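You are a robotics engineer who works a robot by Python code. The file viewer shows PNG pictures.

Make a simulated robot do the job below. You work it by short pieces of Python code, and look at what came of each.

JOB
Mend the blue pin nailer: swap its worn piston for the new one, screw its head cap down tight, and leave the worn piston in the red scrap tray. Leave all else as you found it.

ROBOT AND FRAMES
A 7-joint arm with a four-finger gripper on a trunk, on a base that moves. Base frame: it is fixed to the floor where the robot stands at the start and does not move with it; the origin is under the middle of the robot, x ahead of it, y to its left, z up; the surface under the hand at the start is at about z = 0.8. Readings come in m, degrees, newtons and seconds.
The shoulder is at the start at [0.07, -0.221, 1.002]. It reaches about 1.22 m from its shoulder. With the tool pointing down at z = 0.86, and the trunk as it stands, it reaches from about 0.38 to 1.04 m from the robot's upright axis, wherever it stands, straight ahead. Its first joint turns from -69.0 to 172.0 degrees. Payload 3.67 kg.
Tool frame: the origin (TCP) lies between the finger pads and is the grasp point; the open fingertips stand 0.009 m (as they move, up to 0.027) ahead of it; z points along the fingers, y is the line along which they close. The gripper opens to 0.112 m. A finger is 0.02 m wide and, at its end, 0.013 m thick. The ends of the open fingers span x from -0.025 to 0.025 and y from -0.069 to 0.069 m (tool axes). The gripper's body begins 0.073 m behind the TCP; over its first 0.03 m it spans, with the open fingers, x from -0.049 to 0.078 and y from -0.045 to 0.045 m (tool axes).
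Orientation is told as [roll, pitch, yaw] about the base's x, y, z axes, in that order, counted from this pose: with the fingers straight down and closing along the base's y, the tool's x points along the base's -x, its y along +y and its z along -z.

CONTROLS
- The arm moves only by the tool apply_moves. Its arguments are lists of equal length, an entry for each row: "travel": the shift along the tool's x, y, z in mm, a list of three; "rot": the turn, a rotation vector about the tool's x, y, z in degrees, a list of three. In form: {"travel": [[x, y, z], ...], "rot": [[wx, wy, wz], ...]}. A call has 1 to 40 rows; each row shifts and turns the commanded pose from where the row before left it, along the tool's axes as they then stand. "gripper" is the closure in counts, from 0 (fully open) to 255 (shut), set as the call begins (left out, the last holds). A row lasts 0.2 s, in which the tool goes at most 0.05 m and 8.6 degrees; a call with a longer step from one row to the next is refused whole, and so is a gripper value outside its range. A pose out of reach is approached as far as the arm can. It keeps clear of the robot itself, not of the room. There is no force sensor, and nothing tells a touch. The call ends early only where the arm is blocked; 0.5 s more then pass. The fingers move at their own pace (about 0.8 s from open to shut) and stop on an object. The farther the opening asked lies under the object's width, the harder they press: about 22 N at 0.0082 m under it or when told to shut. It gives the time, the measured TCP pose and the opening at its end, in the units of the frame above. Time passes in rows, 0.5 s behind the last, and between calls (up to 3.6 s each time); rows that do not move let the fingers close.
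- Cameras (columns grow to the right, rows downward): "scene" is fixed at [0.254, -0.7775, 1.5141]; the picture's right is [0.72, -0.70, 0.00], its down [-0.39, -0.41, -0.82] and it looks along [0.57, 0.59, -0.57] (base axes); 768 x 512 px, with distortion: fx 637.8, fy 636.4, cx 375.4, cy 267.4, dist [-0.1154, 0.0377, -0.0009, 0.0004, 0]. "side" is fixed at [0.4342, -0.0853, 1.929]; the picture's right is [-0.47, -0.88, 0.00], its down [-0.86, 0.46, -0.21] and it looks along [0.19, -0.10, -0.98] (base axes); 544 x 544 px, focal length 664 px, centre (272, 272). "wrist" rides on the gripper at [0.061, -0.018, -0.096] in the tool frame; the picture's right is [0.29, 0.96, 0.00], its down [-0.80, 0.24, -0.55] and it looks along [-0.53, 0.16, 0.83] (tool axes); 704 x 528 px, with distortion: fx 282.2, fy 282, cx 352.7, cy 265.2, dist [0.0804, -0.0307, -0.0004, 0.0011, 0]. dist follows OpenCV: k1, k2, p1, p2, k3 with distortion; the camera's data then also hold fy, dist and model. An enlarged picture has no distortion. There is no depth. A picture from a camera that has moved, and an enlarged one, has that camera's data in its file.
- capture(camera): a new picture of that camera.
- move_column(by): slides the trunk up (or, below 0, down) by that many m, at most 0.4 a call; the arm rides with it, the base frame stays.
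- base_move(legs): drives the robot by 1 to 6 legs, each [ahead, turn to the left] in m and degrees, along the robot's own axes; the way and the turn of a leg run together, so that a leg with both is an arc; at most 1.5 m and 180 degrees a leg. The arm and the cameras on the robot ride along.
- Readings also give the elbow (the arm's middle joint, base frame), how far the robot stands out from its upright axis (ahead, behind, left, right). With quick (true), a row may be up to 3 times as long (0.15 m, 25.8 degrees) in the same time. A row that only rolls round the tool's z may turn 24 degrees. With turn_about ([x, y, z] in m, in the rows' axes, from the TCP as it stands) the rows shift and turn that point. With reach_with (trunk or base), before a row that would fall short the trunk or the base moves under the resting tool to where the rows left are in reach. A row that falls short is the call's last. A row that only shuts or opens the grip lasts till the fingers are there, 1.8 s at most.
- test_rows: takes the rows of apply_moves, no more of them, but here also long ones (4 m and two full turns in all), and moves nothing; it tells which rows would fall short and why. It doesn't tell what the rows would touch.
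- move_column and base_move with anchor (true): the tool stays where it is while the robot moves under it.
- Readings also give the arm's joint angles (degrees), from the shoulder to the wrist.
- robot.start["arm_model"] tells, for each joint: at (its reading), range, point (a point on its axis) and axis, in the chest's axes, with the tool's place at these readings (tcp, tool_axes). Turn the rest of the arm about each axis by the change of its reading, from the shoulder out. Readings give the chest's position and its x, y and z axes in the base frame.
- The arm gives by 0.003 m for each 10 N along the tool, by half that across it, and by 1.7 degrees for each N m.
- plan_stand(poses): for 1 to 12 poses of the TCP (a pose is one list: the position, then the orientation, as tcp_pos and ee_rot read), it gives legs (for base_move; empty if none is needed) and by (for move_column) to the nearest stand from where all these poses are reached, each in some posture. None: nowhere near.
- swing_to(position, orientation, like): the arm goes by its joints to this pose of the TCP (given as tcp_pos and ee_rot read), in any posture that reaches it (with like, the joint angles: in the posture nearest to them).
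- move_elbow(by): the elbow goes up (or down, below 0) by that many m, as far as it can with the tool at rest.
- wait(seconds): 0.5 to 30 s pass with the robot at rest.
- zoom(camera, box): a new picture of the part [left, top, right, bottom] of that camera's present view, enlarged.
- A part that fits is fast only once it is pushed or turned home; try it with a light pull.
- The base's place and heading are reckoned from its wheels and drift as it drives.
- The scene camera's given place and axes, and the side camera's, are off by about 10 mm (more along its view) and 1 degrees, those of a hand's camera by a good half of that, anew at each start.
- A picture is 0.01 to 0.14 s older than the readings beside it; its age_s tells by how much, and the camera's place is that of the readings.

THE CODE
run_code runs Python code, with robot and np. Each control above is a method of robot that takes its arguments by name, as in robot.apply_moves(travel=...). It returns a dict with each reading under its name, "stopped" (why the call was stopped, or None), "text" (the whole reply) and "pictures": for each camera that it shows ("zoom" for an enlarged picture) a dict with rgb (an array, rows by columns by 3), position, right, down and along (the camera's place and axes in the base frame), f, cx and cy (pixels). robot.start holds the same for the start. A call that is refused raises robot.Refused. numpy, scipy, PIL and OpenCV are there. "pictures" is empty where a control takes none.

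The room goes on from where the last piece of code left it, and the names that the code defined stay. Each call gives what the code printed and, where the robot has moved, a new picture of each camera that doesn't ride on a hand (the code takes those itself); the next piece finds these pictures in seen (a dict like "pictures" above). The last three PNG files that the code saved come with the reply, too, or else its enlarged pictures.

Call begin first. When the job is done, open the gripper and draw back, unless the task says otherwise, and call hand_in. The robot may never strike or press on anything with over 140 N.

Request:
begin()

```text
The code runs in /workdir/runs/start0.
t: 0.0
tcp_pos: [0.4383, 0.3265, 1.1737]
ee_rot: [0.1, 0.0, -0.1]
gripper_width: 0.1119
joint angles: [125.5, -4.6, 101.9, 88.4, 125.5, 98.0, -80.6]
elbow: [0.4863, -0.1444, 1.3094]
trunk travel left (down, up): [-0.45, 0.39]
robot x, y, heading: [0.0004, 0.0007, -0.1]
stands out: [0.573, 0.28, 0.405, 0.3]
chest position: [-0.0004, 0.0011, 1.0015]
chest axes: [[1.0, 0.0, -0.0002], [0.0, 1.0, 0.0], [0.0002, 0.0, 1.0]]
at 0 s; pictures: scene, side
```

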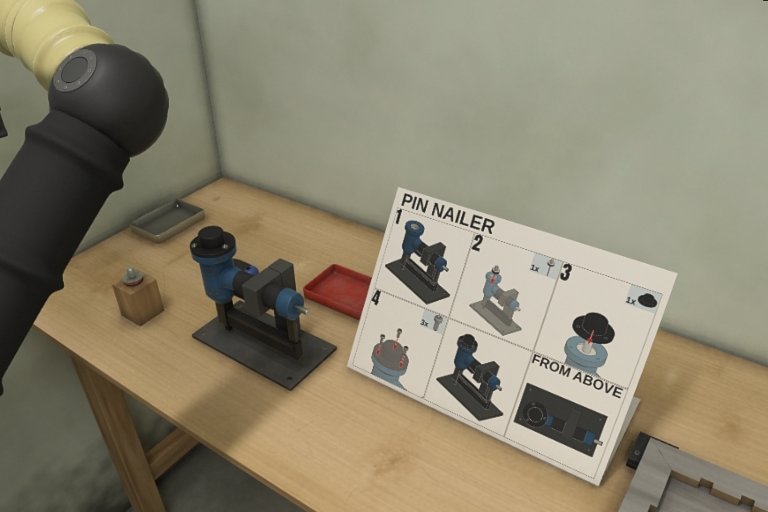

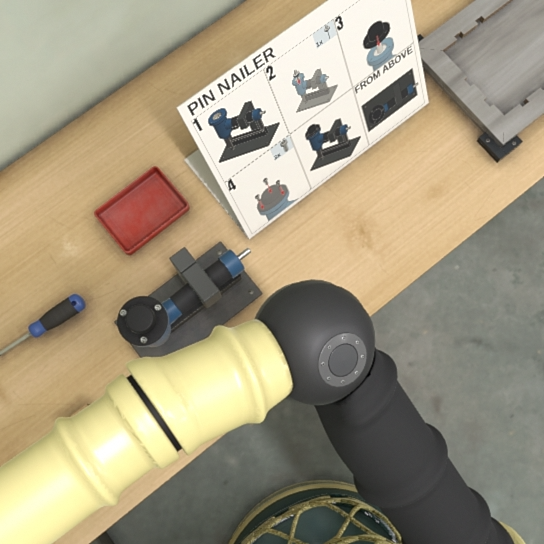

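```python
print(robot.start.keys())
print(robot.start['arm_model'])
from PIL import Image
def save(p,name): Image.fromarray(p['rgb']).save(name)
z=robot.zoom(camera='scene',box=[340,180,690,490]); save(z['pictures']['zoom'],'a.png'); print(z['text'])
z=robot.zoom(camera='scene',box=[100,190,350,400]); save(z['pictures']['zoom'],'b.png')
z=robot.capture(camera='wrist'); save(z['pictures']['wrist'],'c.png'); print(z['text']); print({k:v for k,v in z['pictures']['wrist'].items() if k!='rgb'})
```

```text
dict_keys(['stopped', 'text', 't', 'tcp_pos', 'ee_rot', 'gripper_width', 'joint angles', 'elbow', 'trunk travel left (down, up)', 'robot x, y, heading', 'stands out', 'chest position', 'chest axes', 'pictures', 'arm_model'])
{'at': [125.54, -4.6, 101.91, 88.37, 125.5, 97.95, -80.62], 'range': [[-66.0, 170.0], [-23.0, 147.0], [-147.0, 147.0], [2.0, 144.0], [-164.0, 164.0], [-115.0, 115.0], [-172.0, 172.0]], 'point': [[0.0698, -0.1361, 0.0001], [0.0698, -0.2214, 0.0001], [0.1964, -0.2089, 0.0905], [0.4848, -0.1441, 0.3059], [0.49, 0.0079, 0.3483], [0.4376, 0.3269, 0.3935], [0.4376, 0.3269, 0.3385]], 'axis': [[0.0, -1.0, 0.0], [0.5814, 0.0, -0.8136], [0.811, 0.0802, 0.5795], [-0.5554, -0.2056, 0.8057], [-0.1606, 0.9772, 0.1386], [-0.9868, -0.1621, -0.0009], [0.0008, 0.0004, -1.0]], 'slides': [False, False, False, False, False, False, False], 'tcp': [0.4378, 0.327, 0.172], 'tool_axes': [[-1.0, 0.001, -0.0008], [0.001, 1.0, 0.0004], [0.0008, 0.0004, -1.0]]}
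1.59 times; it has an f, cx and cy of its own
taken
{'position': array([0.3771, 0.3069, 1.27  ]), 'right': array([-0.2864,  0.9581,  0.0011]), 'down': array([0.7975, 0.2377, 0.5546]), 'along': array([ 0.5311,  0.1597, -0.8321]), 'f': 282.2, 'cx': 352.7, 'cy': 265.2, 'fy': 282.0, 'dist': array([ 0.0804, -0.0307, -0.0004,  0.0011,  0.    ]), 'model': 'radial', 'age_s': 0.035}
at 0 s; pictures: a.png, b.png, c.png
```

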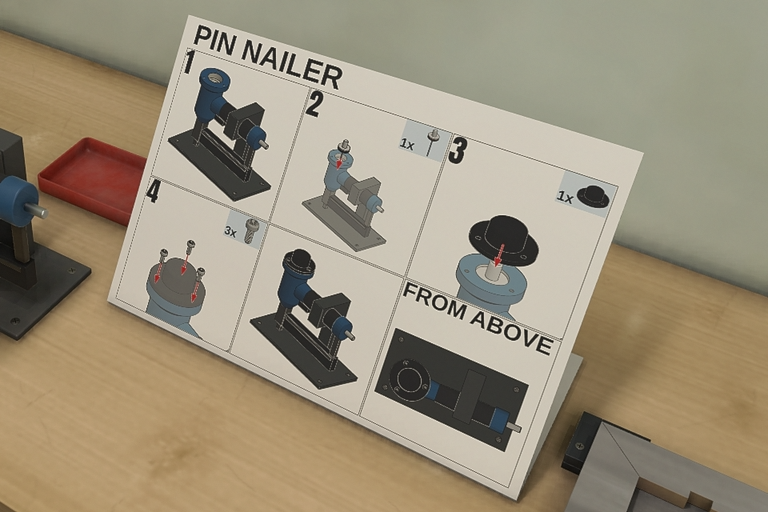

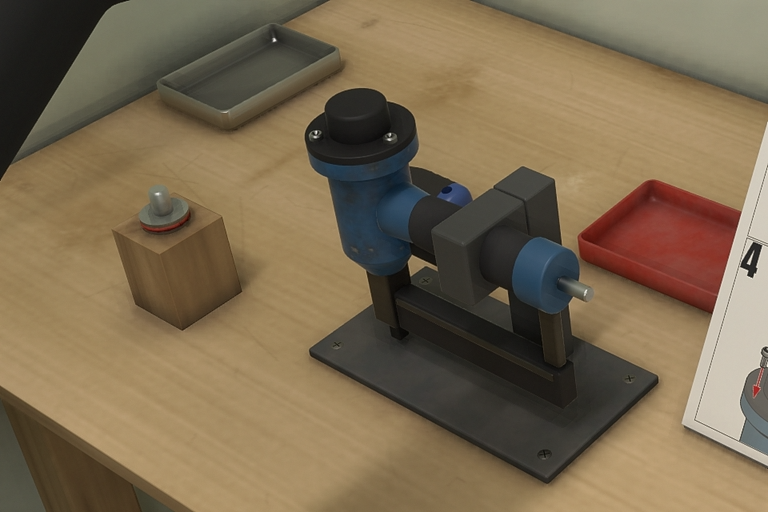

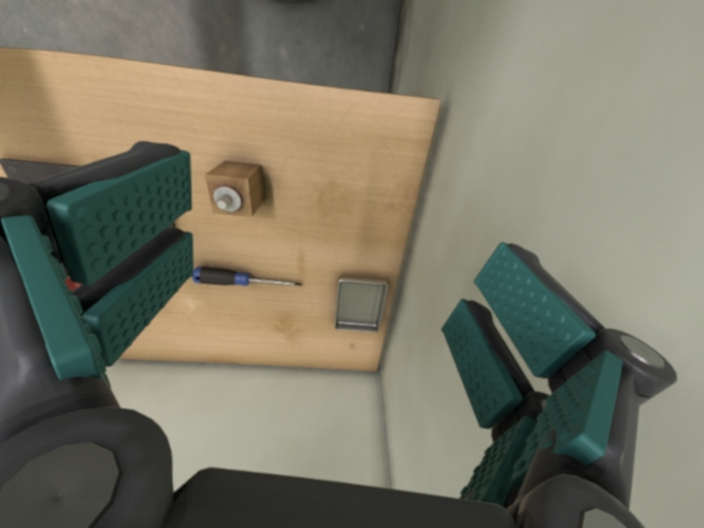

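```python
z=robot.zoom(camera='scene',box=[460,225,670,385]); save(z['pictures']['zoom'],'a.png'); print(z['text'])
z=robot.zoom(camera='scene',box=[345,280,495,400]); save(z['pictures']['zoom'],'b.png')
z=robot.zoom(camera='side',box=[100,275,190,365]); save(z['pictures']['zoom'],'c.png')
print({k:v for k,v in z['pictures']['zoom'].items() if k!='rgb'})
for c in ['scene','side']: print({k:v for k,v in robot.start['pictures'][c].items() if k!='rgb'})
```

```text
3.11 times; it has an f, cx and cy of its own
{'position': array([ 0.4342, -0.0853,  1.929 ]), 'right': array([-0.4683, -0.8836,  0.    ]), 'down': array([-0.863 ,  0.4574, -0.2147]), 'along': array([ 0.1897, -0.1005, -0.9767]), 'f': 4015.2, 'cx': 1039.6, 'cy': -18.1, 'age_s': 0.063}
{'position': array([ 0.254 , -0.7775,  1.5141]), 'right': array([ 0.7185, -0.6955,  0.    ]), 'down': array([-0.3949, -0.408 , -0.8232]), 'along': array([ 0.5725,  0.5915, -0.5678]), 'f': 637.8, 'cx': 375.4, 'cy': 267.4, 'fy': 636.4, 'dist': array([-0.1154,  0.0377, -0.0009,  0.0004,  0.    ]), 'model': 'radial', 'age_s': 0.092}
{'position': array([ 0.4342, -0.0853,  1.929 ]), 'right': array([-0.4683, -0.8836,  0.    ]), 'down': array([-0.863 ,  0.4574, -0.2147]), 'along': array([ 0.1897, -0.1005, -0.9767]), 'f': 664.3, 'cx': 272.0, 'cy': 272.0, 'age_s': 0.063}
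at 0 s; pictures: a.png, b.png, c.png
```

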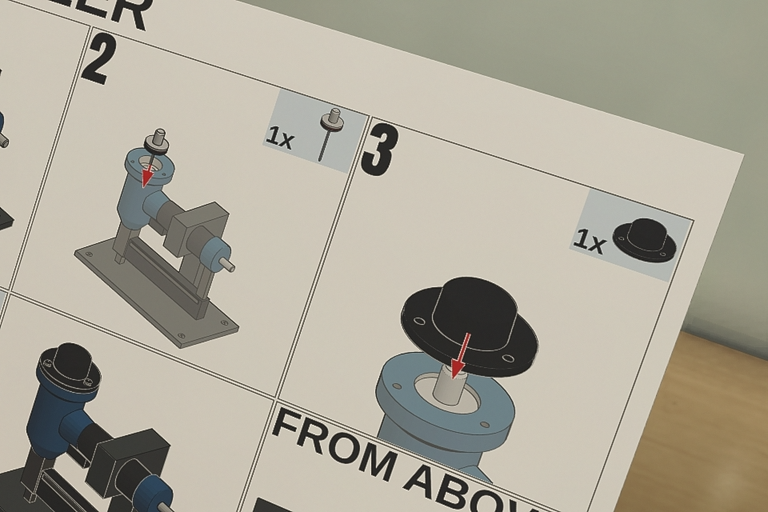

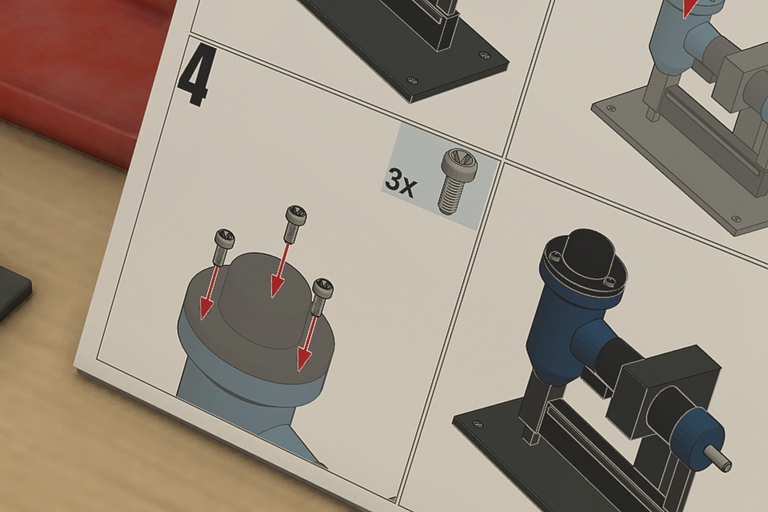

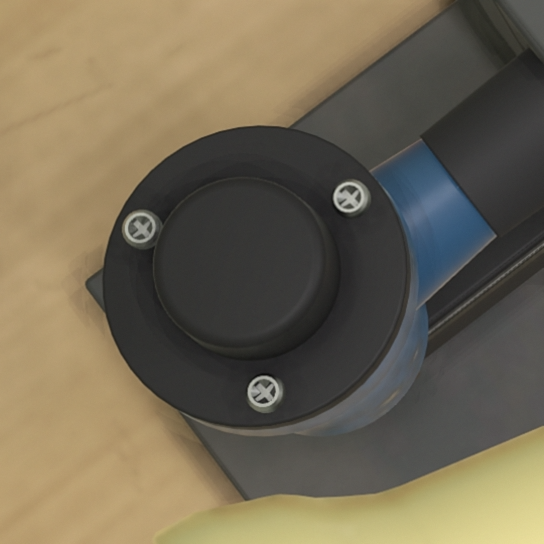

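```python
import cv2, time
from scipy.spatial.transform import Rotation as Rot
np.set_printoptions(precision=4,suppress=True,linewidth=150)
R0=np.diag([-1.,1,-1])
def rpy2R(r): return Rot.from_euler('xyz',r,degrees=True).as_matrix()@R0
def R2rpy(R): return Rot.from_matrix(R@R0).as_euler('xyz',degrees=True)
def camK(p):
    K=np.array([[p['f'],0,p['cx']],[0,p.get('fy',p['f']),p['cy']],[0,0,1.]])
    d=np.array(p.get('dist',np.zeros(5)),float)
    Rc=np.stack([p['right'],p['down'],p['along']],1).astype(float)
    return K,d,Rc,np.array(p['position'],float)
def ray(p,u,v):
    K,d,Rc,o=camK(p)
    x=cv2.undistortPointsIter(np.array([[[u,v]]],float),K,d,None,None,(3,50,1e-9))[0,0]
    w=Rc@np.array([x[0],x[1],1]); return o,w/np.linalg.norm(w)
def proj(p,X):
    K,d,Rc,o=camK(p); X=np.atleast_2d(X).astype(float)
    Xc=(X-o)@Rc
    return cv2.projectPoints(Xc,np.zeros(3),np.zeros(3),K,d)[0][:,0]
def onz(p,u,v,z):
    o,w=ray(p,u,v); return o+w*(z-o[2])/w[2]
def tri(rs):
    A=np.zeros((3,3));b=np.zeros(3)
    for o,w in rs:
        M=np.eye(3)-np.outer(w,w);A+=M;b+=M@o
    X=np.linalg.solve(A,b)
    return X,[np.linalg.norm(np.cross(X-o,w)) for o,w in rs]
S=robot.start['pictures']['scene'];D=robot.start['pictures']['side']
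W0=robot.capture(camera='wrist')['pictures']['wrist']
print('cap',tri([ray(S,210,233),ray(D,140,319)]))
print('tray corner',tri([ray(S,335,265),ray(D,96,212)]))
print('plate corner',tri([ray(S,336,348),ray(D,221,242)]),tri([ray(S,291,387),ray(D,262,293)]))
print('new piston',tri([ray(S,131,269),ray(W0,224,204)]))
print('greytray',tri([ray(S,168,220),ray(W0,361,303)]))
print('sd end',tri([ray(D,84,300),ray(W0,193,275)]))
print('sd tip',onz(W0,301,284,.8))
print('table',onz(W0,439,99,.8),onz(W0,380,372,.8),onz(W0,0,48,.8))
print('card',onz(S,348,367,.8),onz(S,598,486,.8),tri([ray(S,399,188),ray(D,177,107)]))
```

```text
cap (array([0.6499, 0.0135, 0.9946]), [np.float64(0.007158058445601635), np.float64(0.007158058445601618)])
tray corner (array([0.9022, 0.0186, 0.8093]), [np.float64(0.010061879624738803), np.float64(0.010061879624738587)])
plate corner (array([ 0.7542, -0.1522,  0.7949]), [np.float64(0.010280371905372745), np.float64(0.010280371905372928)]) (array([ 0.6403, -0.1737,  0.7974]), [np.float64(0.011838183276180345), np.float64(0.011838183276180416)])
new piston (array([0.5764, 0.1763, 0.883 ]), [np.float64(8.686316461764566e-05), np.float64(8.686316461787264e-05)])
greytray (array([0.7795, 0.4472, 0.7862]), [np.float64(0.00045406832569735105), np.float64(0.00045406832569719953)])
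sd end (array([0.7576, 0.1074, 0.8311]), [np.float64(0.0065212841175870465), np.float64(0.0065212841175869085)])
sd tip [0.7532 0.3071 0.8   ]
table [0.3728 0.4328 0.8   ] [0.9813 0.5631 0.8   ] [ 0.4846 -0.1367  0.8   ]
card [ 0.7452 -0.2065  0.8   ] [ 0.8284 -0.6129  0.8   ] (array([ 0.8847, -0.1711,  1.0565]), [np.float64(0.005506047271734792), np.float64(0.005506047271734625)])
at 0 s; pictures: none, as the robot has not moved
```

```python
class St: pass
st=St(); st.r=robot.start; st.grip=0
def upd(r):
    st.r=r
    if r.get('stopped'): print('STOPPED',r['stopped'])
    return r
def meas(): return np.array(st.r['tcp_pos'],float),rpy2R(st.r['ee_rot'])
st.p,st.R=meas()
def rows_for(path,p0,R0_,step=0.04,astep=7.5):
    T=[];W=[];p,R=p0,R0_
    for pp,RR in path:
        pp=np.array(pp,float)
        rv=Rot.from_matrix(R.T@RR).as_rotvec()
        n=int(max(1,np.ceil(np.linalg.norm(pp-p)/step-1e-9),np.ceil(np.degrees(np.linalg.norm(rv))/astep-1e-9)))
        dp=(pp-p)/n; dR=Rot.from_rotvec(rv/n).as_matrix()
        for i in range(n):
            T.append((R.T@dp*1000).tolist());W.append(np.degrees(rv/n).tolist()); R=R@dR
        p,R=pp,RR
    return T,W
def follow(path,step=0.04,astep=7.5,grip=None,**kw):
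    T,W=rows_for(path,st.p,st.R,step,astep)
    for i in range(0,len(T),40):
        a=dict(travel=T[i:i+40],rot=W[i:i+40],**kw)
        if grip is not None: a['gripper']=grip; st.grip=grip
        r=upd(robot.apply_moves(**a))
        if r['stopped']:
            print(r['text']); st.p,st.R=meas(); raise RuntimeError('stopped')
    st.p,st.R=np.array(path[-1][0],float),path[-1][1]
    return r
def goto(p=None,R=None,**kw):
    p=st.p if p is None else p; R=st.R if R is None else (rpy2R(R) if np.ndim(R)==1 else R)
    return follow([(p,R)],**kw)
def test(path,step=0.04,astep=7.5):
    T,W=rows_for(path,st.p,st.R,1,90)
    return robot.test_rows(travel=T,rot=W)['text']
def show():
    p,R=meas()
    print('t',st.r['t'],'tcp',p,'rpy',np.array(st.r['ee_rot']),'err mm',(p-st.p)*1000,'deg',np.degrees(Rot.from_matrix(R@st.R.T).as_rotvec()).round(2),'w',st.r['gripper_width'],'q',st.r['joint angles'],'elbow',st.r['elbow'])
def cap(c='wrist',name=None):
    r=robot.capture(camera=c); p=r['pictures'][c]
    if name: save(p,name)
    return p
def zoom(c,box,name=None):
    r=robot.zoom(camera=c,box=[int(round(b)) for b in box]); p=r['pictures']['zoom']
    if name: save(p,name)
    return p
print(test([([0.62,0.2,1.12],rpy2R([0,0,0]))]))
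r=goto([0.62,0.2,1.12],[0,0,0]); print(r['text']); print(r.keys(), r['pictures'].keys()); show()
W1=cap('wrist','a.png')
```

```text
every row is in reach
t: 1.7
tcp_pos: [0.6197, 0.2009, 1.1196]
ee_rot: [0.2, 0.1, 0.0]
gripper_width: 0.1119
joint angles: [117.1, 8.4, 95.7, 87.8, 116.9, 99.9, -96.9]
elbow: [0.5311, -0.2627, 1.2416]
joints allow a turn about the tool's z of: [300.0, -80.0]
trunk travel left (down, up): [-0.45, 0.39]
robot x, y, heading: [0.0004, 0.0007, -0.1]
stands out: [0.669, 0.28, 0.3, 0.335]
chest position: [-0.0006, 0.0011, 1.0015]
chest axes: [[1.0, 0.0002, 0.0], [-0.0002, 1.0, 0.0], [0.0, 0.0, 1.0]]
dict_keys(['stopped', 'text', 't', 'tcp_pos', 'ee_rot', 'gripper_width', 'joint angles', 'elbow', "joints allow a turn about the tool's z of", 'trunk travel left (down, up)', 'robot x, y, heading', 'stands out', 'chest position', 'chest axes', 'pictures']) dict_keys([])
t 1.7 tcp [0.6197 0.2009 1.1196] rpy [0.2 0.1 0. ] err mm [-0.3  0.9 -0.4] deg [ 0.2  0.1 -0. ] w 0.1119 q [117.1, 8.4, 95.7, 87.8, 116.9, 99.9, -96.9] elbow [0.5311, -0.2627, 1.2416]
at 2 s; pictures: scene, side, a.png
```

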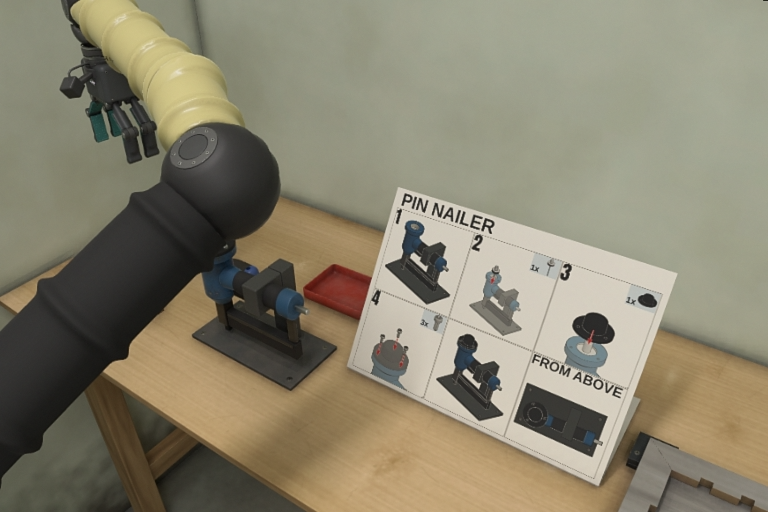

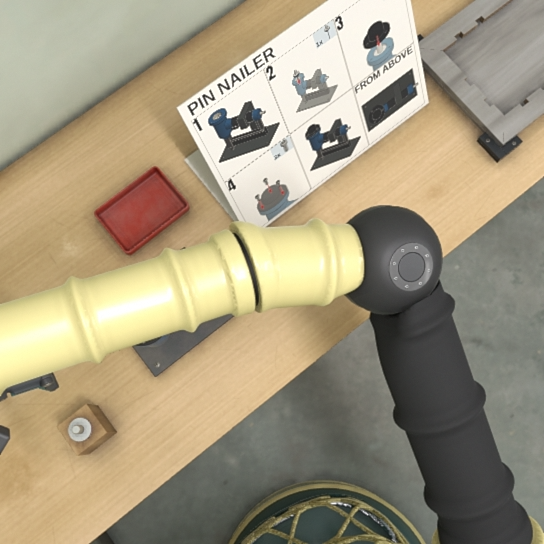

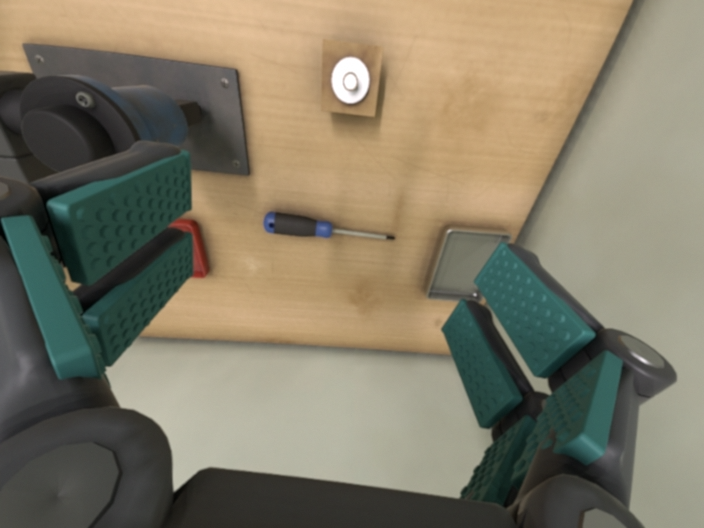

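```python
Z1=zoom('wrist',[250,165,410,285],'a.png')
Z2=zoom('wrist',[290,30,410,120],'b.png')
Z3=zoom('scene',[40,50,200,170],'c.png')
print({k:v for k,v in Z1.items() if k!='rgb'},Z1['rgb'].shape)
print({k:v for k,v in W1.items() if k!='rgb'})
print(tri([ray(W0,301,284),ray(W1,395,238)]),tri([ray(W0,224,204),ray(W1,350,82)]))
```

```text
{'position': array([0.5593, 0.1824, 1.2166]), 'right': array([-0.2881,  0.9576,  0.0017]), 'down': array([0.7989, 0.2394, 0.5518]), 'along': array([ 0.528 ,  0.1603, -0.834 ]), 'f': 1244.0, 'cx': 450.5, 'cy': 437.5, 'age_s': 0.034} (525, 704, 3)
{'position': array([0.5593, 0.1824, 1.2166]), 'right': array([-0.2881,  0.9576,  0.0017]), 'down': array([0.7989, 0.2394, 0.5518]), 'along': array([ 0.528 ,  0.1603, -0.834 ]), 'f': 282.2, 'cx': 352.7, 'cy': 265.2, 'fy': 282.0, 'dist': array([ 0.0804, -0.0307, -0.0004,  0.0011,  0.    ]), 'model': 'radial', 'age_s': 0.034}
(array([0.7429, 0.3082, 0.8148]), [np.float64(0.0015984198323274344), np.float64(0.0015984198323274247)]) (array([0.5663, 0.1825, 0.9021]), [np.float64(0.0002727574659024721), np.float64(0.000272757465902419)])
at 2 s; pictures: a.png, b.png, c.png
```

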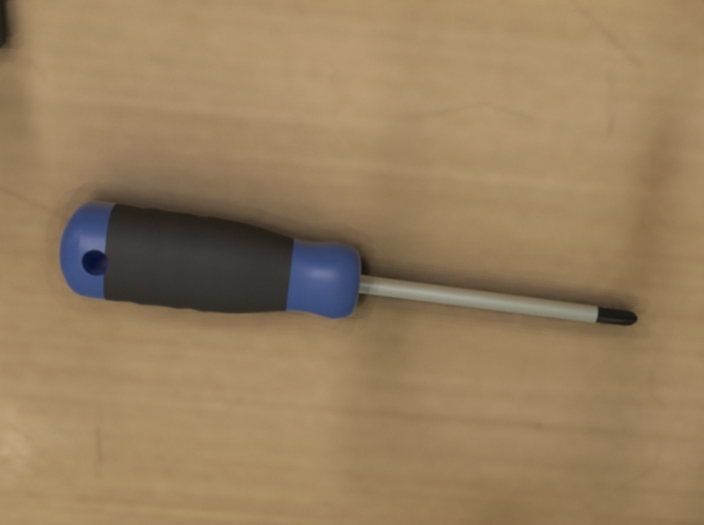

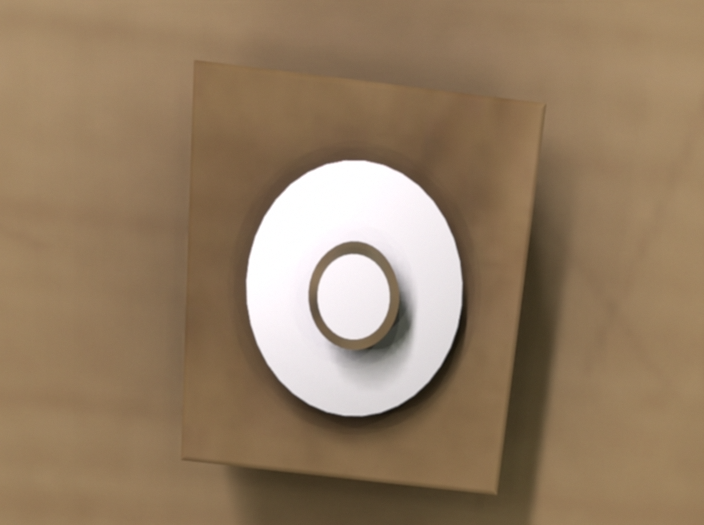

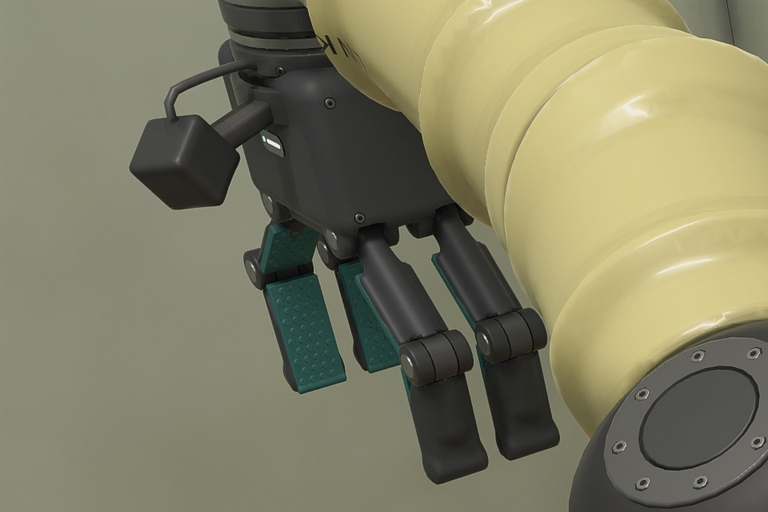

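```python
def Rzx(z,x):
    z=np.array(z,float);z/=np.linalg.norm(z);x=np.array(x,float);x=x-z*(x@z);x/=np.linalg.norm(x)
    return np.stack([x,np.cross(z,x),z],1)
a=np.radians(11)
for xs in [1,-1]:
  Rh=Rzx([np.cos(a),np.sin(a),0],[0,0,xs]); print(R2rpy(Rh))
  for y in [0.25,0.1,-0.1,-0.3]:
    x=0.373+(0.433-y)*0.196-0.02
    print(xs,y,test([([x,y,1.0],Rh),([x,y,0.817],Rh)]))
    print('   ',robot.plan_stand(poses=[[x,y,0.817]+list(R2rpy(Rh)),[x-0.06,y,0.817]+list(R2rpy(Rh))])['text'])
```

```text
solution.py:74: UserWarning: Gimbal lock detected. Setting third angle to zero since it is not possible to uniquely determine all angles.
[169.  90.   0.]
1 0.25 would fall short: row 2, 3 (row 2: the arm would meet the robot's body; short by 0.004 m and 2.0 degrees; another posture of the arm reaches the last pose; with reach_with the robot looks for a place from which the rows are in reach)
    legs: []
by: 0.1
1 0.1 would fall short: row 2, 3 (row 2: joint 4 at its end (1 is at the shoulder); short by 0.1 m and 67.0 degrees; the last pose is in reach with the trunk moved by 0.05 m; with reach_with the robot looks for a place from which the rows are in reach)
    legs: []
by: 0.2
1 -0.1 would fall short: row 2, 3 (row 2: joint 4 at its end (1 is at the shoulder); short by 0.154 m and 73.0 degrees; the last pose is in reach with the trunk moved by 0.15 m; with reach_with the robot looks for a place from which the rows are in reach)
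    legs: []
by: 0.2
1 -0.3 would fall short: row 2, 3 (row 2: joint 4 at its end (1 is at the shoulder); short by 0.21 m and 69.0 degrees; the last pose is in reach with the trunk moved by 0.15 m; with reach_with the robot looks for a place from which the rows are in reach)
    legs: []
by: 0.2
[ 11. -90.   0.]
-1 0.25 would fall short: row 2, 3 (row 2: the arm would meet the robot's body; short by 0.022 m and 8.0 degrees; another posture of the arm reaches the last pose; with reach_with the robot looks for a place from which the rows are in reach)
    legs: []
by: 0.1
-1 0.1 would fall short: row 2, 3 (row 2: joint 4 at its end (1 is at the shoulder); short by 0.06 m and 21.0 degrees; the last pose is in reach with the trunk moved by 0.05 m; with reach_with the robot looks for a place from which the rows are in reach)
    legs: []
by: 0.2
-1 -0.1 would fall short: row 2, 3 (row 2: joint 4 at its end (1 is at the shoulder); short by 0.139 m and 35.0 degrees; the last pose is in reach with the trunk moved by 0.15 m; with reach_with the robot looks for a place from which the rows are in reach)
    legs: []
by: 0.2
-1 -0.3 would fall short: row 2, 3 (row 2: joint 4 at its end (1 is at the shoulder); short by 0.229 m and 40.0 degrees; the last pose is in reach with the trunk moved by 0.15 m; with reach_with the robot looks for a place from which the rows are in reach)
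    legs: []
by: 0.2
at 2 s; pictures: scene, side
```

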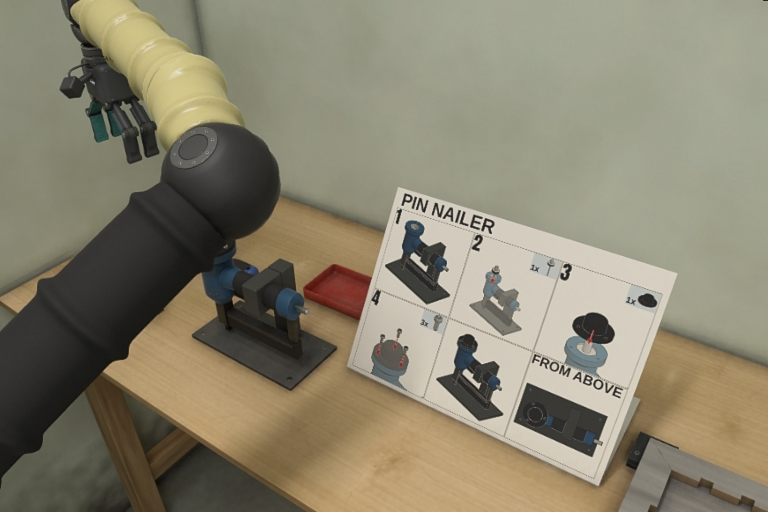

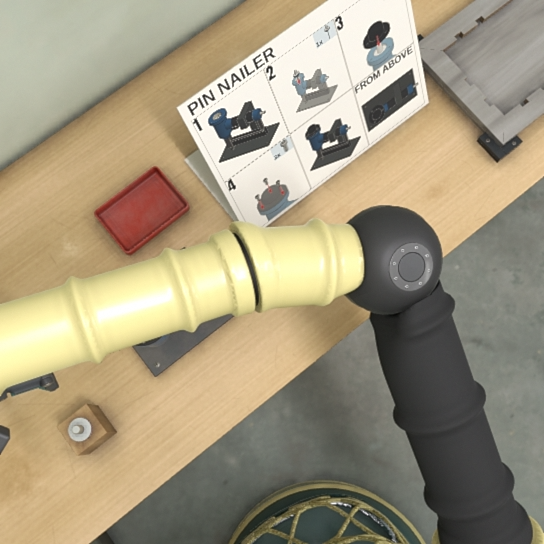

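```python
import warnings; warnings.filterwarnings('ignore')
r=upd(robot.move_column(by=0.25)); st.p=st.p+np.array([0,0,.25]); show(); print(r['text'])
views=[]
def view(tag=None,name=None):
    p=cap('wrist',name); pm,Rm=meas()
    v=dict(pic=p,pm=pm,Rm=Rm,pc=st.p.copy(),Rc=st.R.copy(),tag=tag,zooms=[]); views.append(v); return v
goto([0.60,0.03,1.12],[0,0,0]); show(); v=view('a','a.png')
uv=proj(v['pic'],[0.65,0.0135,0.99])[0]; print(uv)
z=zoom('wrist',[uv[0]-80,uv[1]-60,uv[0]+80,uv[1]+60],'b.png'); v['zooms'].append(z)
```

```text
t 5.3 tcp [0.6201 0.2025 1.3693] rpy [ 0.1  0.  -0.1] err mm [ 0.1  2.5 -0.7] deg [ 0.1 -0.  -0.1] w 0.1119 q [117.2, 8.3, 95.8, 87.6, 116.9, 100.0, -96.9] elbow [0.5326, -0.2613, 1.4914]
t: 5.3
tcp_pos: [0.6201, 0.2025, 1.3693]
ee_rot: [0.1, 0.0, -0.1]
gripper_width: 0.1119
joint angles: [117.2, 8.3, 95.8, 87.6, 116.9, 100.0, -96.9]
elbow: [0.5326, -0.2613, 1.4914]
trunk travel left (down, up): [-0.7, 0.14]
robot x, y, heading: [0.0004, 0.0007, -0.1]
stands out: [0.669, 0.28, 0.3, 0.335]
chest position: [0.0014, -0.0012, 1.2503]
chest axes: [[1.0, 0.0, -0.0003], [0.0, 1.0, 0.0001], [0.0003, -0.0001, 1.0]]
t 7.5 tcp [0.601  0.0341 1.1209] rpy [0.1 0.  0. ] err mm [1.  4.1 0.9] deg [0.1 0.  0. ] w 0.1119 q [104.4, 29.2, 84.9, 115.7, 102.1, 86.3, -94.4] elbow [0.5261, -0.4452, 1.3638]
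[316.4561 220.2902]
at 8 s; pictures: scene, side, a.png, b.png
```

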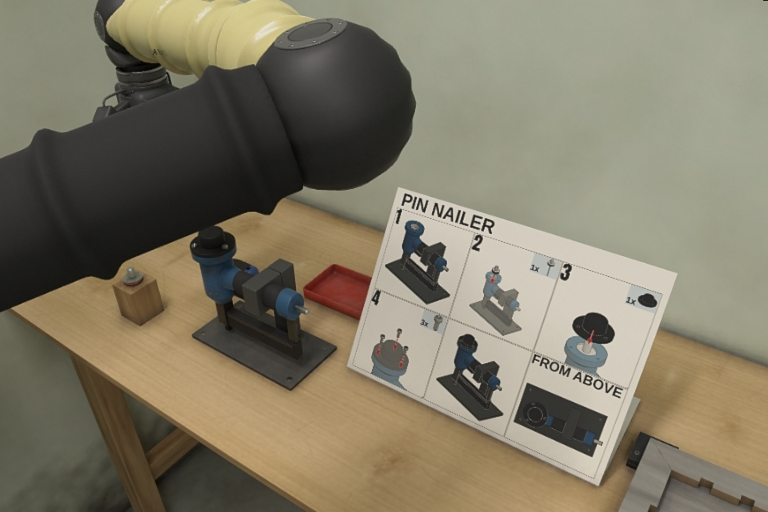

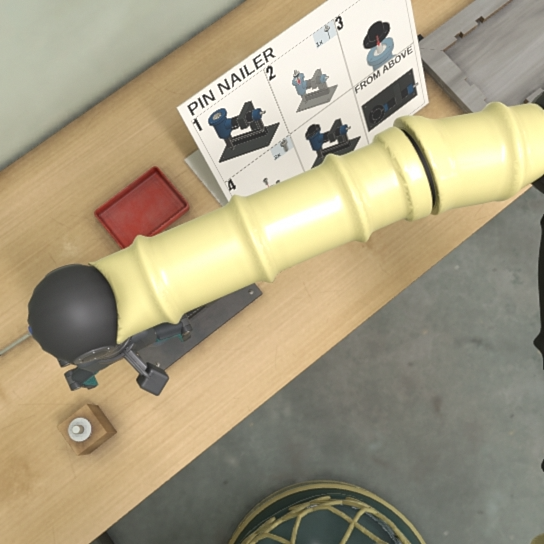

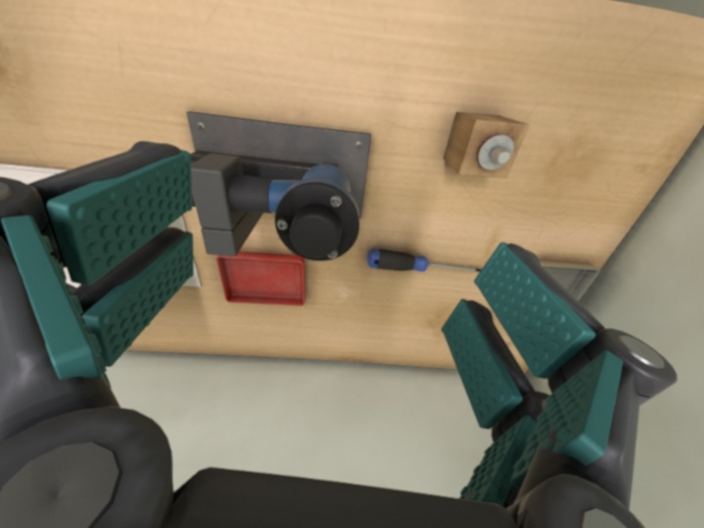

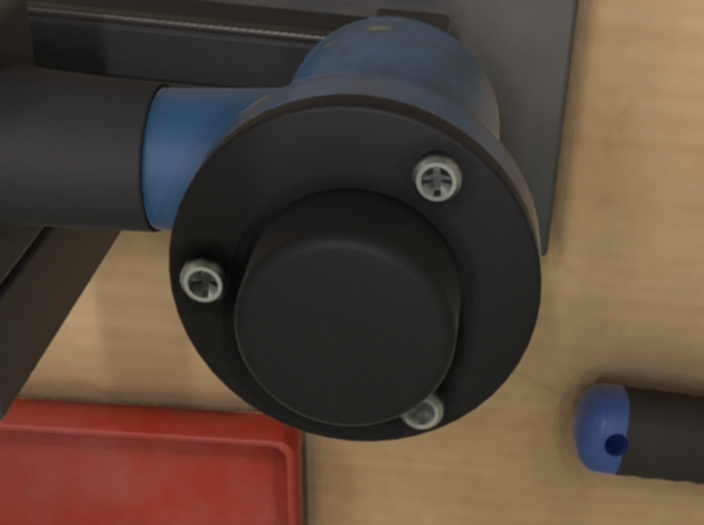

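```python
r=upd(robot.wait(seconds=1)); show()
for i in range(3):
    goto(); show()
for d in [[0,0.002,0],[0,-0.002,0],[0,0,0.03],[0,0,-0.03],[0,0.05,0],[0,-0.05,0],[0.0005,0,0],[0.0005,0,0],[0.0005,0,0],[0.0005,0,0]]:
    goto(st.p+d); print(d); show()
    r=upd(robot.wait(seconds=0.5)); show()
```

```text
t 8.5 tcp [0.601  0.0318 1.1214] rpy [ 0.1  0.  -0.1] err mm [1.  1.8 1.4] deg [ 0.1 -0.  -0.1] w 0.1119 q [104.4, 29.1, 84.9, 115.6, 102.1, 86.4, -94.4] elbow [0.5261, -0.4452, 1.3638]
t 8.8 tcp [0.601  0.0319 1.1214] rpy [ 0.1  0.  -0.1] err mm [1.  1.9 1.4] deg [ 0.1 -0.  -0.1] w 0.1119 q [104.4, 29.1, 84.9, 115.6, 102.1, 86.4, -94.4] elbow [0.5261, -0.4452, 1.3638]
t 9.1 tcp [0.601  0.0318 1.1214] rpy [ 0.1  0.  -0.1] err mm [1.  1.8 1.4] deg [ 0.1 -0.  -0.1] w 0.1119 q [104.4, 29.1, 84.9, 115.6, 102.1, 86.4, -94.4] elbow [0.5261, -0.4452, 1.3638]
t 9.4 tcp [0.601  0.0318 1.1214] rpy [ 0.1  0.  -0.1] err mm [1.  1.8 1.4] deg [ 0.1 -0.  -0.1] w 0.1119 q [104.4, 29.1, 84.9, 115.6, 102.1, 86.4, -94.4] elbow [0.5261, -0.4452, 1.3638]
[0, 0.002, 0]
t 10.2 tcp [0.6006 0.0346 1.121 ] rpy [ 0.1  0.  -0.1] err mm [0.6 2.6 1. ] deg [ 0.1 -0.  -0.1] w 0.1119 q [104.4, 29.0, 84.9, 115.7, 102.1, 86.3, -94.2] elbow [0.5253, -0.4415, 1.365]
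t 10.7 tcp [0.6006 0.0345 1.1212] rpy [ 0.1  0.  -0.1] err mm [0.6 2.5 1.2] deg [ 0.1 -0.  -0.1] w 0.1119 q [104.4, 29.0, 84.9, 115.7, 102.1, 86.3, -94.2] elbow [0.5253, -0.4415, 1.365]
[0, -0.002, 0]
t 11.2 tcp [0.6024 0.0315 1.1197] rpy [0.2 0.  0. ] err mm [ 2.4  1.5 -0.3] deg [0.2 0.  0. ] w 0.1119 q [104.4, 29.2, 84.9, 115.7, 102.1, 86.3, -94.4] elbow [0.5266, -0.4419, 1.3669]
t 11.7 tcp [0.6024 0.0316 1.1197] rpy [ 0.2  0.  -0.1] err mm [ 2.4  1.6 -0.3] deg [ 0.2 -0.  -0.1] w 0.1119 q [104.4, 29.2, 84.8, 115.7, 102.1, 86.3, -94.4] elbow [0.5266, -0.4419, 1.3669]
[0, 0, 0.03]
t 12.4 tcp [0.5968 0.0304 1.1505] rpy [ 0.2 -0.1 -0.1] err mm [-3.2  0.4  0.5] deg [ 0.2 -0.1 -0.1] w 0.1119 q [105.6, 29.2, 86.8, 115.3, 104.1, 88.2, -94.5] elbow [0.5222, -0.4431, 1.3754]
t 12.9 tcp [0.5971 0.0304 1.1501] rpy [ 0.1  0.  -0.1] err mm [-2.9  0.4  0.1] deg [ 0.1 -0.  -0.1] w 0.1119 q [105.6, 29.2, 86.8, 115.2, 104.2, 88.2, -94.5] elbow [0.5222, -0.4431, 1.3754]
[0, 0, -0.03]
t 13.5 tcp [0.6008 0.0312 1.1189] rpy [0.1 0.1 0. ] err mm [ 0.8  1.2 -1.1] deg [ 0.1  0.1 -0. ] w 0.1119 q [104.0, 29.2, 85.0, 115.8, 101.9, 86.4, -94.3] elbow [0.5265, -0.4437, 1.3632]
t 14.0 tcp [0.6004 0.0312 1.1194] rpy [ 0.1  0.  -0.1] err mm [ 0.4  1.2 -0.6] deg [ 0.1 -0.  -0.1] w 0.1119 q [104.0, 29.2, 85.0, 115.8, 101.9, 86.4, -94.3] elbow [0.5271, -0.4445, 1.3607]
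[0, 0.05, 0]
t 15.4 tcp [0.5988 0.082  1.1203] rpy [ 0.1  0.  -0.1] err mm [-1.2  2.   0.3] deg [ 0.1 -0.  -0.1] w 0.1119 q [103.7, 23.5, 85.5, 112.6, 102.0, 86.2, -91.7] elbow [0.5491, -0.3956, 1.3653]
t 15.9 tcp [0.5988 0.0817 1.1202] rpy [ 0.1  0.  -0.1] err mm [-1.2  1.7  0.2] deg [ 0.1 -0.  -0.1] w 0.1119 q [103.7, 23.5, 85.5, 112.6, 102.0, 86.2, -91.7] elbow [0.5493, -0.3924, 1.3678]
[0, -0.05, 0]
t 17.5 tcp [0.6003 0.0317 1.1206] rpy [0.2 0.  0. ] err mm [0.3 1.7 0.6] deg [0.2 0.  0. ] w 0.1119 q [104.3, 29.3, 84.9, 115.9, 102.0, 86.3, -94.2] elbow [0.5248, -0.445, 1.3642]
t 18.0 tcp [0.6004 0.0319 1.1207] rpy [ 0.1  0.  -0.1] err mm [0.4 1.9 0.7] deg [ 0.1 -0.  -0.1] w 0.1119 q [104.3, 29.3, 84.9, 115.9, 102.0, 86.3, -94.2] elbow [0.5248, -0.445, 1.3642]
[0.0005, 0, 0]
t 18.3 tcp [0.6004 0.032  1.1207] rpy [ 0.1  0.  -0.1] err mm [-0.1  2.   0.7] deg [ 0.1 -0.  -0.1] w 0.1119 q [104.3, 29.3, 84.9, 115.9, 102.0, 86.3, -94.2] elbow [0.5248, -0.445, 1.3642]
t 18.8 tcp [0.6004 0.032  1.1207] rpy [ 0.1  0.  -0.1] err mm [-0.1  2.   0.7] deg [ 0.1 -0.  -0.1] w 0.1119 q [104.3, 29.2, 84.9, 115.9, 102.0, 86.3, -94.2] elbow [0.5248, -0.445, 1.3642]
[0.0005, 0, 0]
t 19.4 tcp [0.6011 0.0319 1.1204] rpy [ 0.2  0.  -0.1] err mm [0.1 1.9 0.4] deg [ 0.2 -0.  -0.1] w 0.1119 q [104.3, 29.2, 84.9, 115.8, 102.0, 86.3, -94.3] elbow [0.5293, -0.4439, 1.3638]
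t 19.9 tcp [0.601  0.032  1.1203] rpy [ 0.1  0.  -0.1] err mm [0.  2.  0.3] deg [ 0.1 -0.  -0.1] w 0.1119 q [104.3, 29.2, 84.9, 115.8, 102.0, 86.3, -94.3] elbow [0.5293, -0.4439, 1.3638]
[0.0005, 0, 0]
t 20.2 tcp [0.601  0.0318 1.1203] rpy [0.1 0.  0. ] err mm [-0.5  1.8  0.3] deg [0.1 0.  0. ] w 0.1119 q [104.3, 29.2, 84.9, 115.8, 102.0, 86.3, -94.3] elbow [0.5257, -0.4455, 1.3648]
t 20.7 tcp [0.6014 0.0314 1.1199] rpy [ 0.2  0.  -0.1] err mm [-0.1  1.4 -0.1] deg [ 0.2 -0.  -0.1] w 0.1119 q [104.2, 29.3, 84.9, 115.8, 102.0, 86.3, -94.4] elbow [0.5257, -0.4455, 1.3648]
[0.0005, 0, 0]
t 21.0 tcp [0.6014 0.0314 1.1199] rpy [ 0.1  0.  -0.1] err mm [-0.6  1.4 -0.1] deg [ 0.1 -0.  -0.1] w 0.1119 q [104.2, 29.3, 84.9, 115.8, 102.0, 86.3, -94.4] elbow [0.5257, -0.4455, 1.3648]
t 21.5 tcp [0.6022 0.0306 1.1203] rpy [ 0.1  0.  -0.1] err mm [0.2 0.6 0.3] deg [ 0.1 -0.  -0.1] w 0.1119 q [104.2, 29.3, 84.8, 115.7, 102.0, 86.3, -94.5] elbow [0.5257, -0.4455, 1.3648]
at 22 s; pictures: scene, side
```

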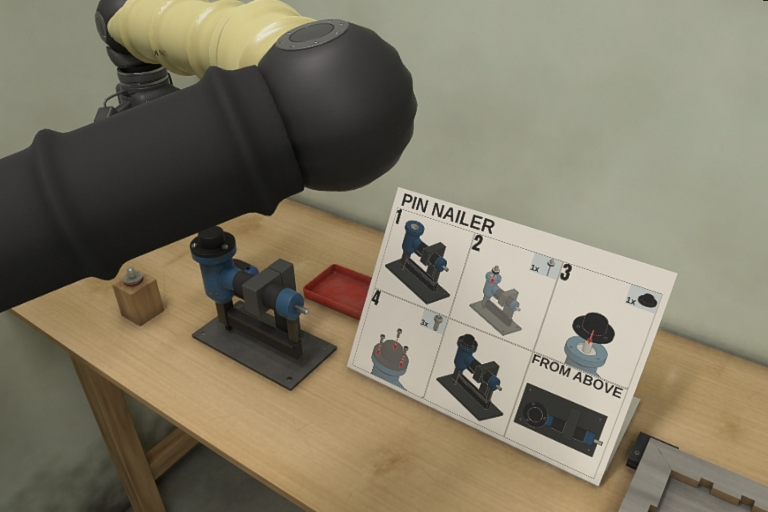

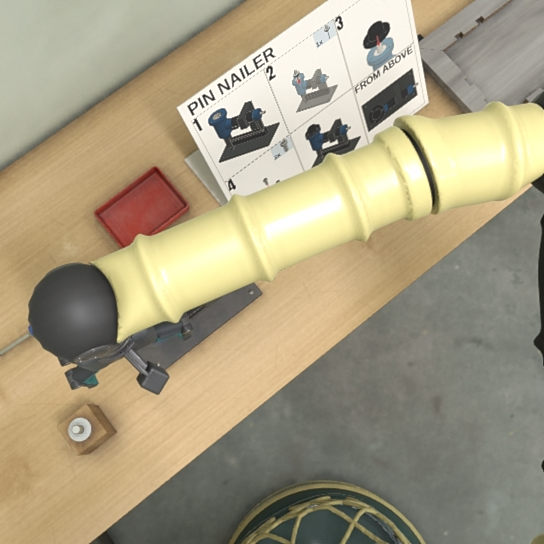

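```python
st.p=st.p+np.array([0,0.0016,0.0003])
C0=np.array([0.643,0.018,0.985])
def zoom_at(v,X,half=60,name=None,cam='wrist'):
    uv=proj(v['pic'],X)[0]
    H,Wd=v['pic']['rgb'].shape[:2]; hx=half; hy=half*H/Wd
    u=np.clip(uv[0],hx,Wd-hx); w=np.clip(uv[1],hy,H-hy)
    z=zoom(cam,[u-hx,w-hy,u+hx,w+hy],name); v['zooms'].append(z); return z
def settle(s=1.0): return upd(robot.wait(seconds=s))
def mosaic(ims,name,cols=3,scale=0.5,labels=None):
    ims=[cv2.resize(np.ascontiguousarray(i['rgb'] if isinstance(i,dict) else i),None,fx=scale,fy=scale,interpolation=cv2.INTER_AREA) for i in ims]
    h=max(i.shape[0] for i in ims);w=max(i.shape[1] for i in ims);rows=(len(ims)+cols-1)//cols
    M=np.zeros((rows*h,cols*w,3),np.uint8)
    for k,i in enumerate(ims):
        i=i.copy(); cv2.putText(i,str(k if labels is None else labels[k]),(4,16),0,0.5,(255,255,0),1)
        M[k//cols*h:k//cols*h+i.shape[0],k%cols*w:k%cols*w+i.shape[1]]=i
    Image.fromarray(M).save(name)
def tiles(v,n=3):
    v['tiles']=[]
    for j in range(2):
        for i in range(3):
            v['tiles'].append(zoom('wrist',[10+i*228,j*171+20,10+(i+1)*228,(j+1)*171+20]))
t0=time.time()
views=[]
for yaw,dz,off in [(0,1.10,0.0),(60,1.10,0.02),(0,1.2,0.0),(-45,1.08,0.03),(-90,1.12,0.0),(-135,1.08,0.04),(-180,1.12,0.0),(-225,1.10,0.03),(-270,1.15,0.0)]:
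    R=rpy2R([0,0,yaw]); p=np.array([C0[0],C0[1],dz])+R[:,0]*off
    goto(p,R); settle(); show()
    v=view(yaw); zoom_at(v,C0,75); tiles(v)
print(time.time()-t0)
mosaic([v['zooms'][0] for v in views],'a.png'); mosaic([v['pic'] for v in views],'b.png')
```

```text
t 23.4 tcp [0.6422 0.0176 1.0993] rpy [ 0.1  0.  -0.1] err mm [-0.8 -0.4 -0.7] deg [ 0.1 -0.  -0.1] w 0.1119 q [102.2, 30.0, 83.8, 111.6, 99.8, 86.1, -99.3] elbow [0.5269, -0.4495, 1.3475]
t 26.3 tcp [ 0.6323 -0.0012  1.0988] rpy [-0.1 -0.2 59.8] err mm [-0.7    -1.8795 -1.2   ] deg [ 0.12 -0.19 -0.2 ] w 0.1119 q [99.9, 32.4, 86.5, 114.0, 98.2, 88.2, -158.7] elbow [0.5223, -0.4677, 1.3311]
t 29.4 tcp [0.6423 0.0185 1.2011] rpy [ 0.1 -0.1  0. ] err mm [-0.7  0.5  1.1] deg [ 0.1 -0.1  0. ] w 0.1119 q [108.9, 29.6, 87.0, 108.8, 107.5, 90.8, -101.1] elbow [0.5143, -0.4484, 1.4051]
t 32.1 tcp [0.622  0.0397 1.0815] rpy [ -0.1  -0.2 -45.1] err mm [0.2132 0.4868 1.5   ] deg [-0.21 -0.07 -0.1 ] w 0.1119 q [105.9, 27.3, 78.1, 113.3, 101.3, 80.6, -51.3] elbow [0.533, -0.4285, 1.3761]
t 34.7 tcp [0.6425 0.0187 1.1201] rpy [ -0.1   0.2 -90.1] err mm [-0.5  0.7  0.1] deg [ 0.2  0.1 -0.1] w 0.1119 q [109.9, 28.9, 76.9, 111.0, 105.3, 81.0, -11.1] elbow [0.5167, -0.4418, 1.4082]
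t 37.4 tcp [0.6713 0.0457 1.0807] rpy [   0.1   -0.2 -135. ] err mm [ 0.0157 -0.5843  0.7   ] deg [-0.21  0.07  0.  ] w 0.1119 q [110.2, 24.1, 71.7, 106.1, 105.5, 76.2, 32.1] elbow [0.533, -0.4035, 1.4105]
t 40.1 tcp [0.6422 0.0181 1.1203] rpy [  0.1  -0.1 180. ] err mm [-0.8  0.1  0.3] deg [-0.1  0.1  0. ] w 0.1119 q [116.8, 27.1, 68.9, 111.1, 110.0, 74.7, 76.9] elbow [0.5049, -0.4292, 1.4566]
t 42.6 tcp [ 0.6649 -0.0039  1.1005] rpy [  0.1  -0.1 134.9] err mm [ 0.6868 -0.6868  0.5   ] deg [ 0.    0.14 -0.1 ] w 0.1119 q [119.7, 26.8, 62.3, 109.5, 111.8, 70.1, 117.4] elbow [0.4921, -0.4249, 1.4756]
t 45.2 tcp [0.6424 0.0181 1.1501] rpy [-0.1  0.1 90.1] err mm [-0.6  0.1  0.1] deg [-0.1 -0.1  0.1] w 0.1119 q [127.3, 23.6, 59.7, 110.4, 119.1, 68.1, 161.8] elbow [0.4669, -0.3994, 1.5359]
90.69898748397827
at 45 s; pictures: scene, side, a.png, b.png
```

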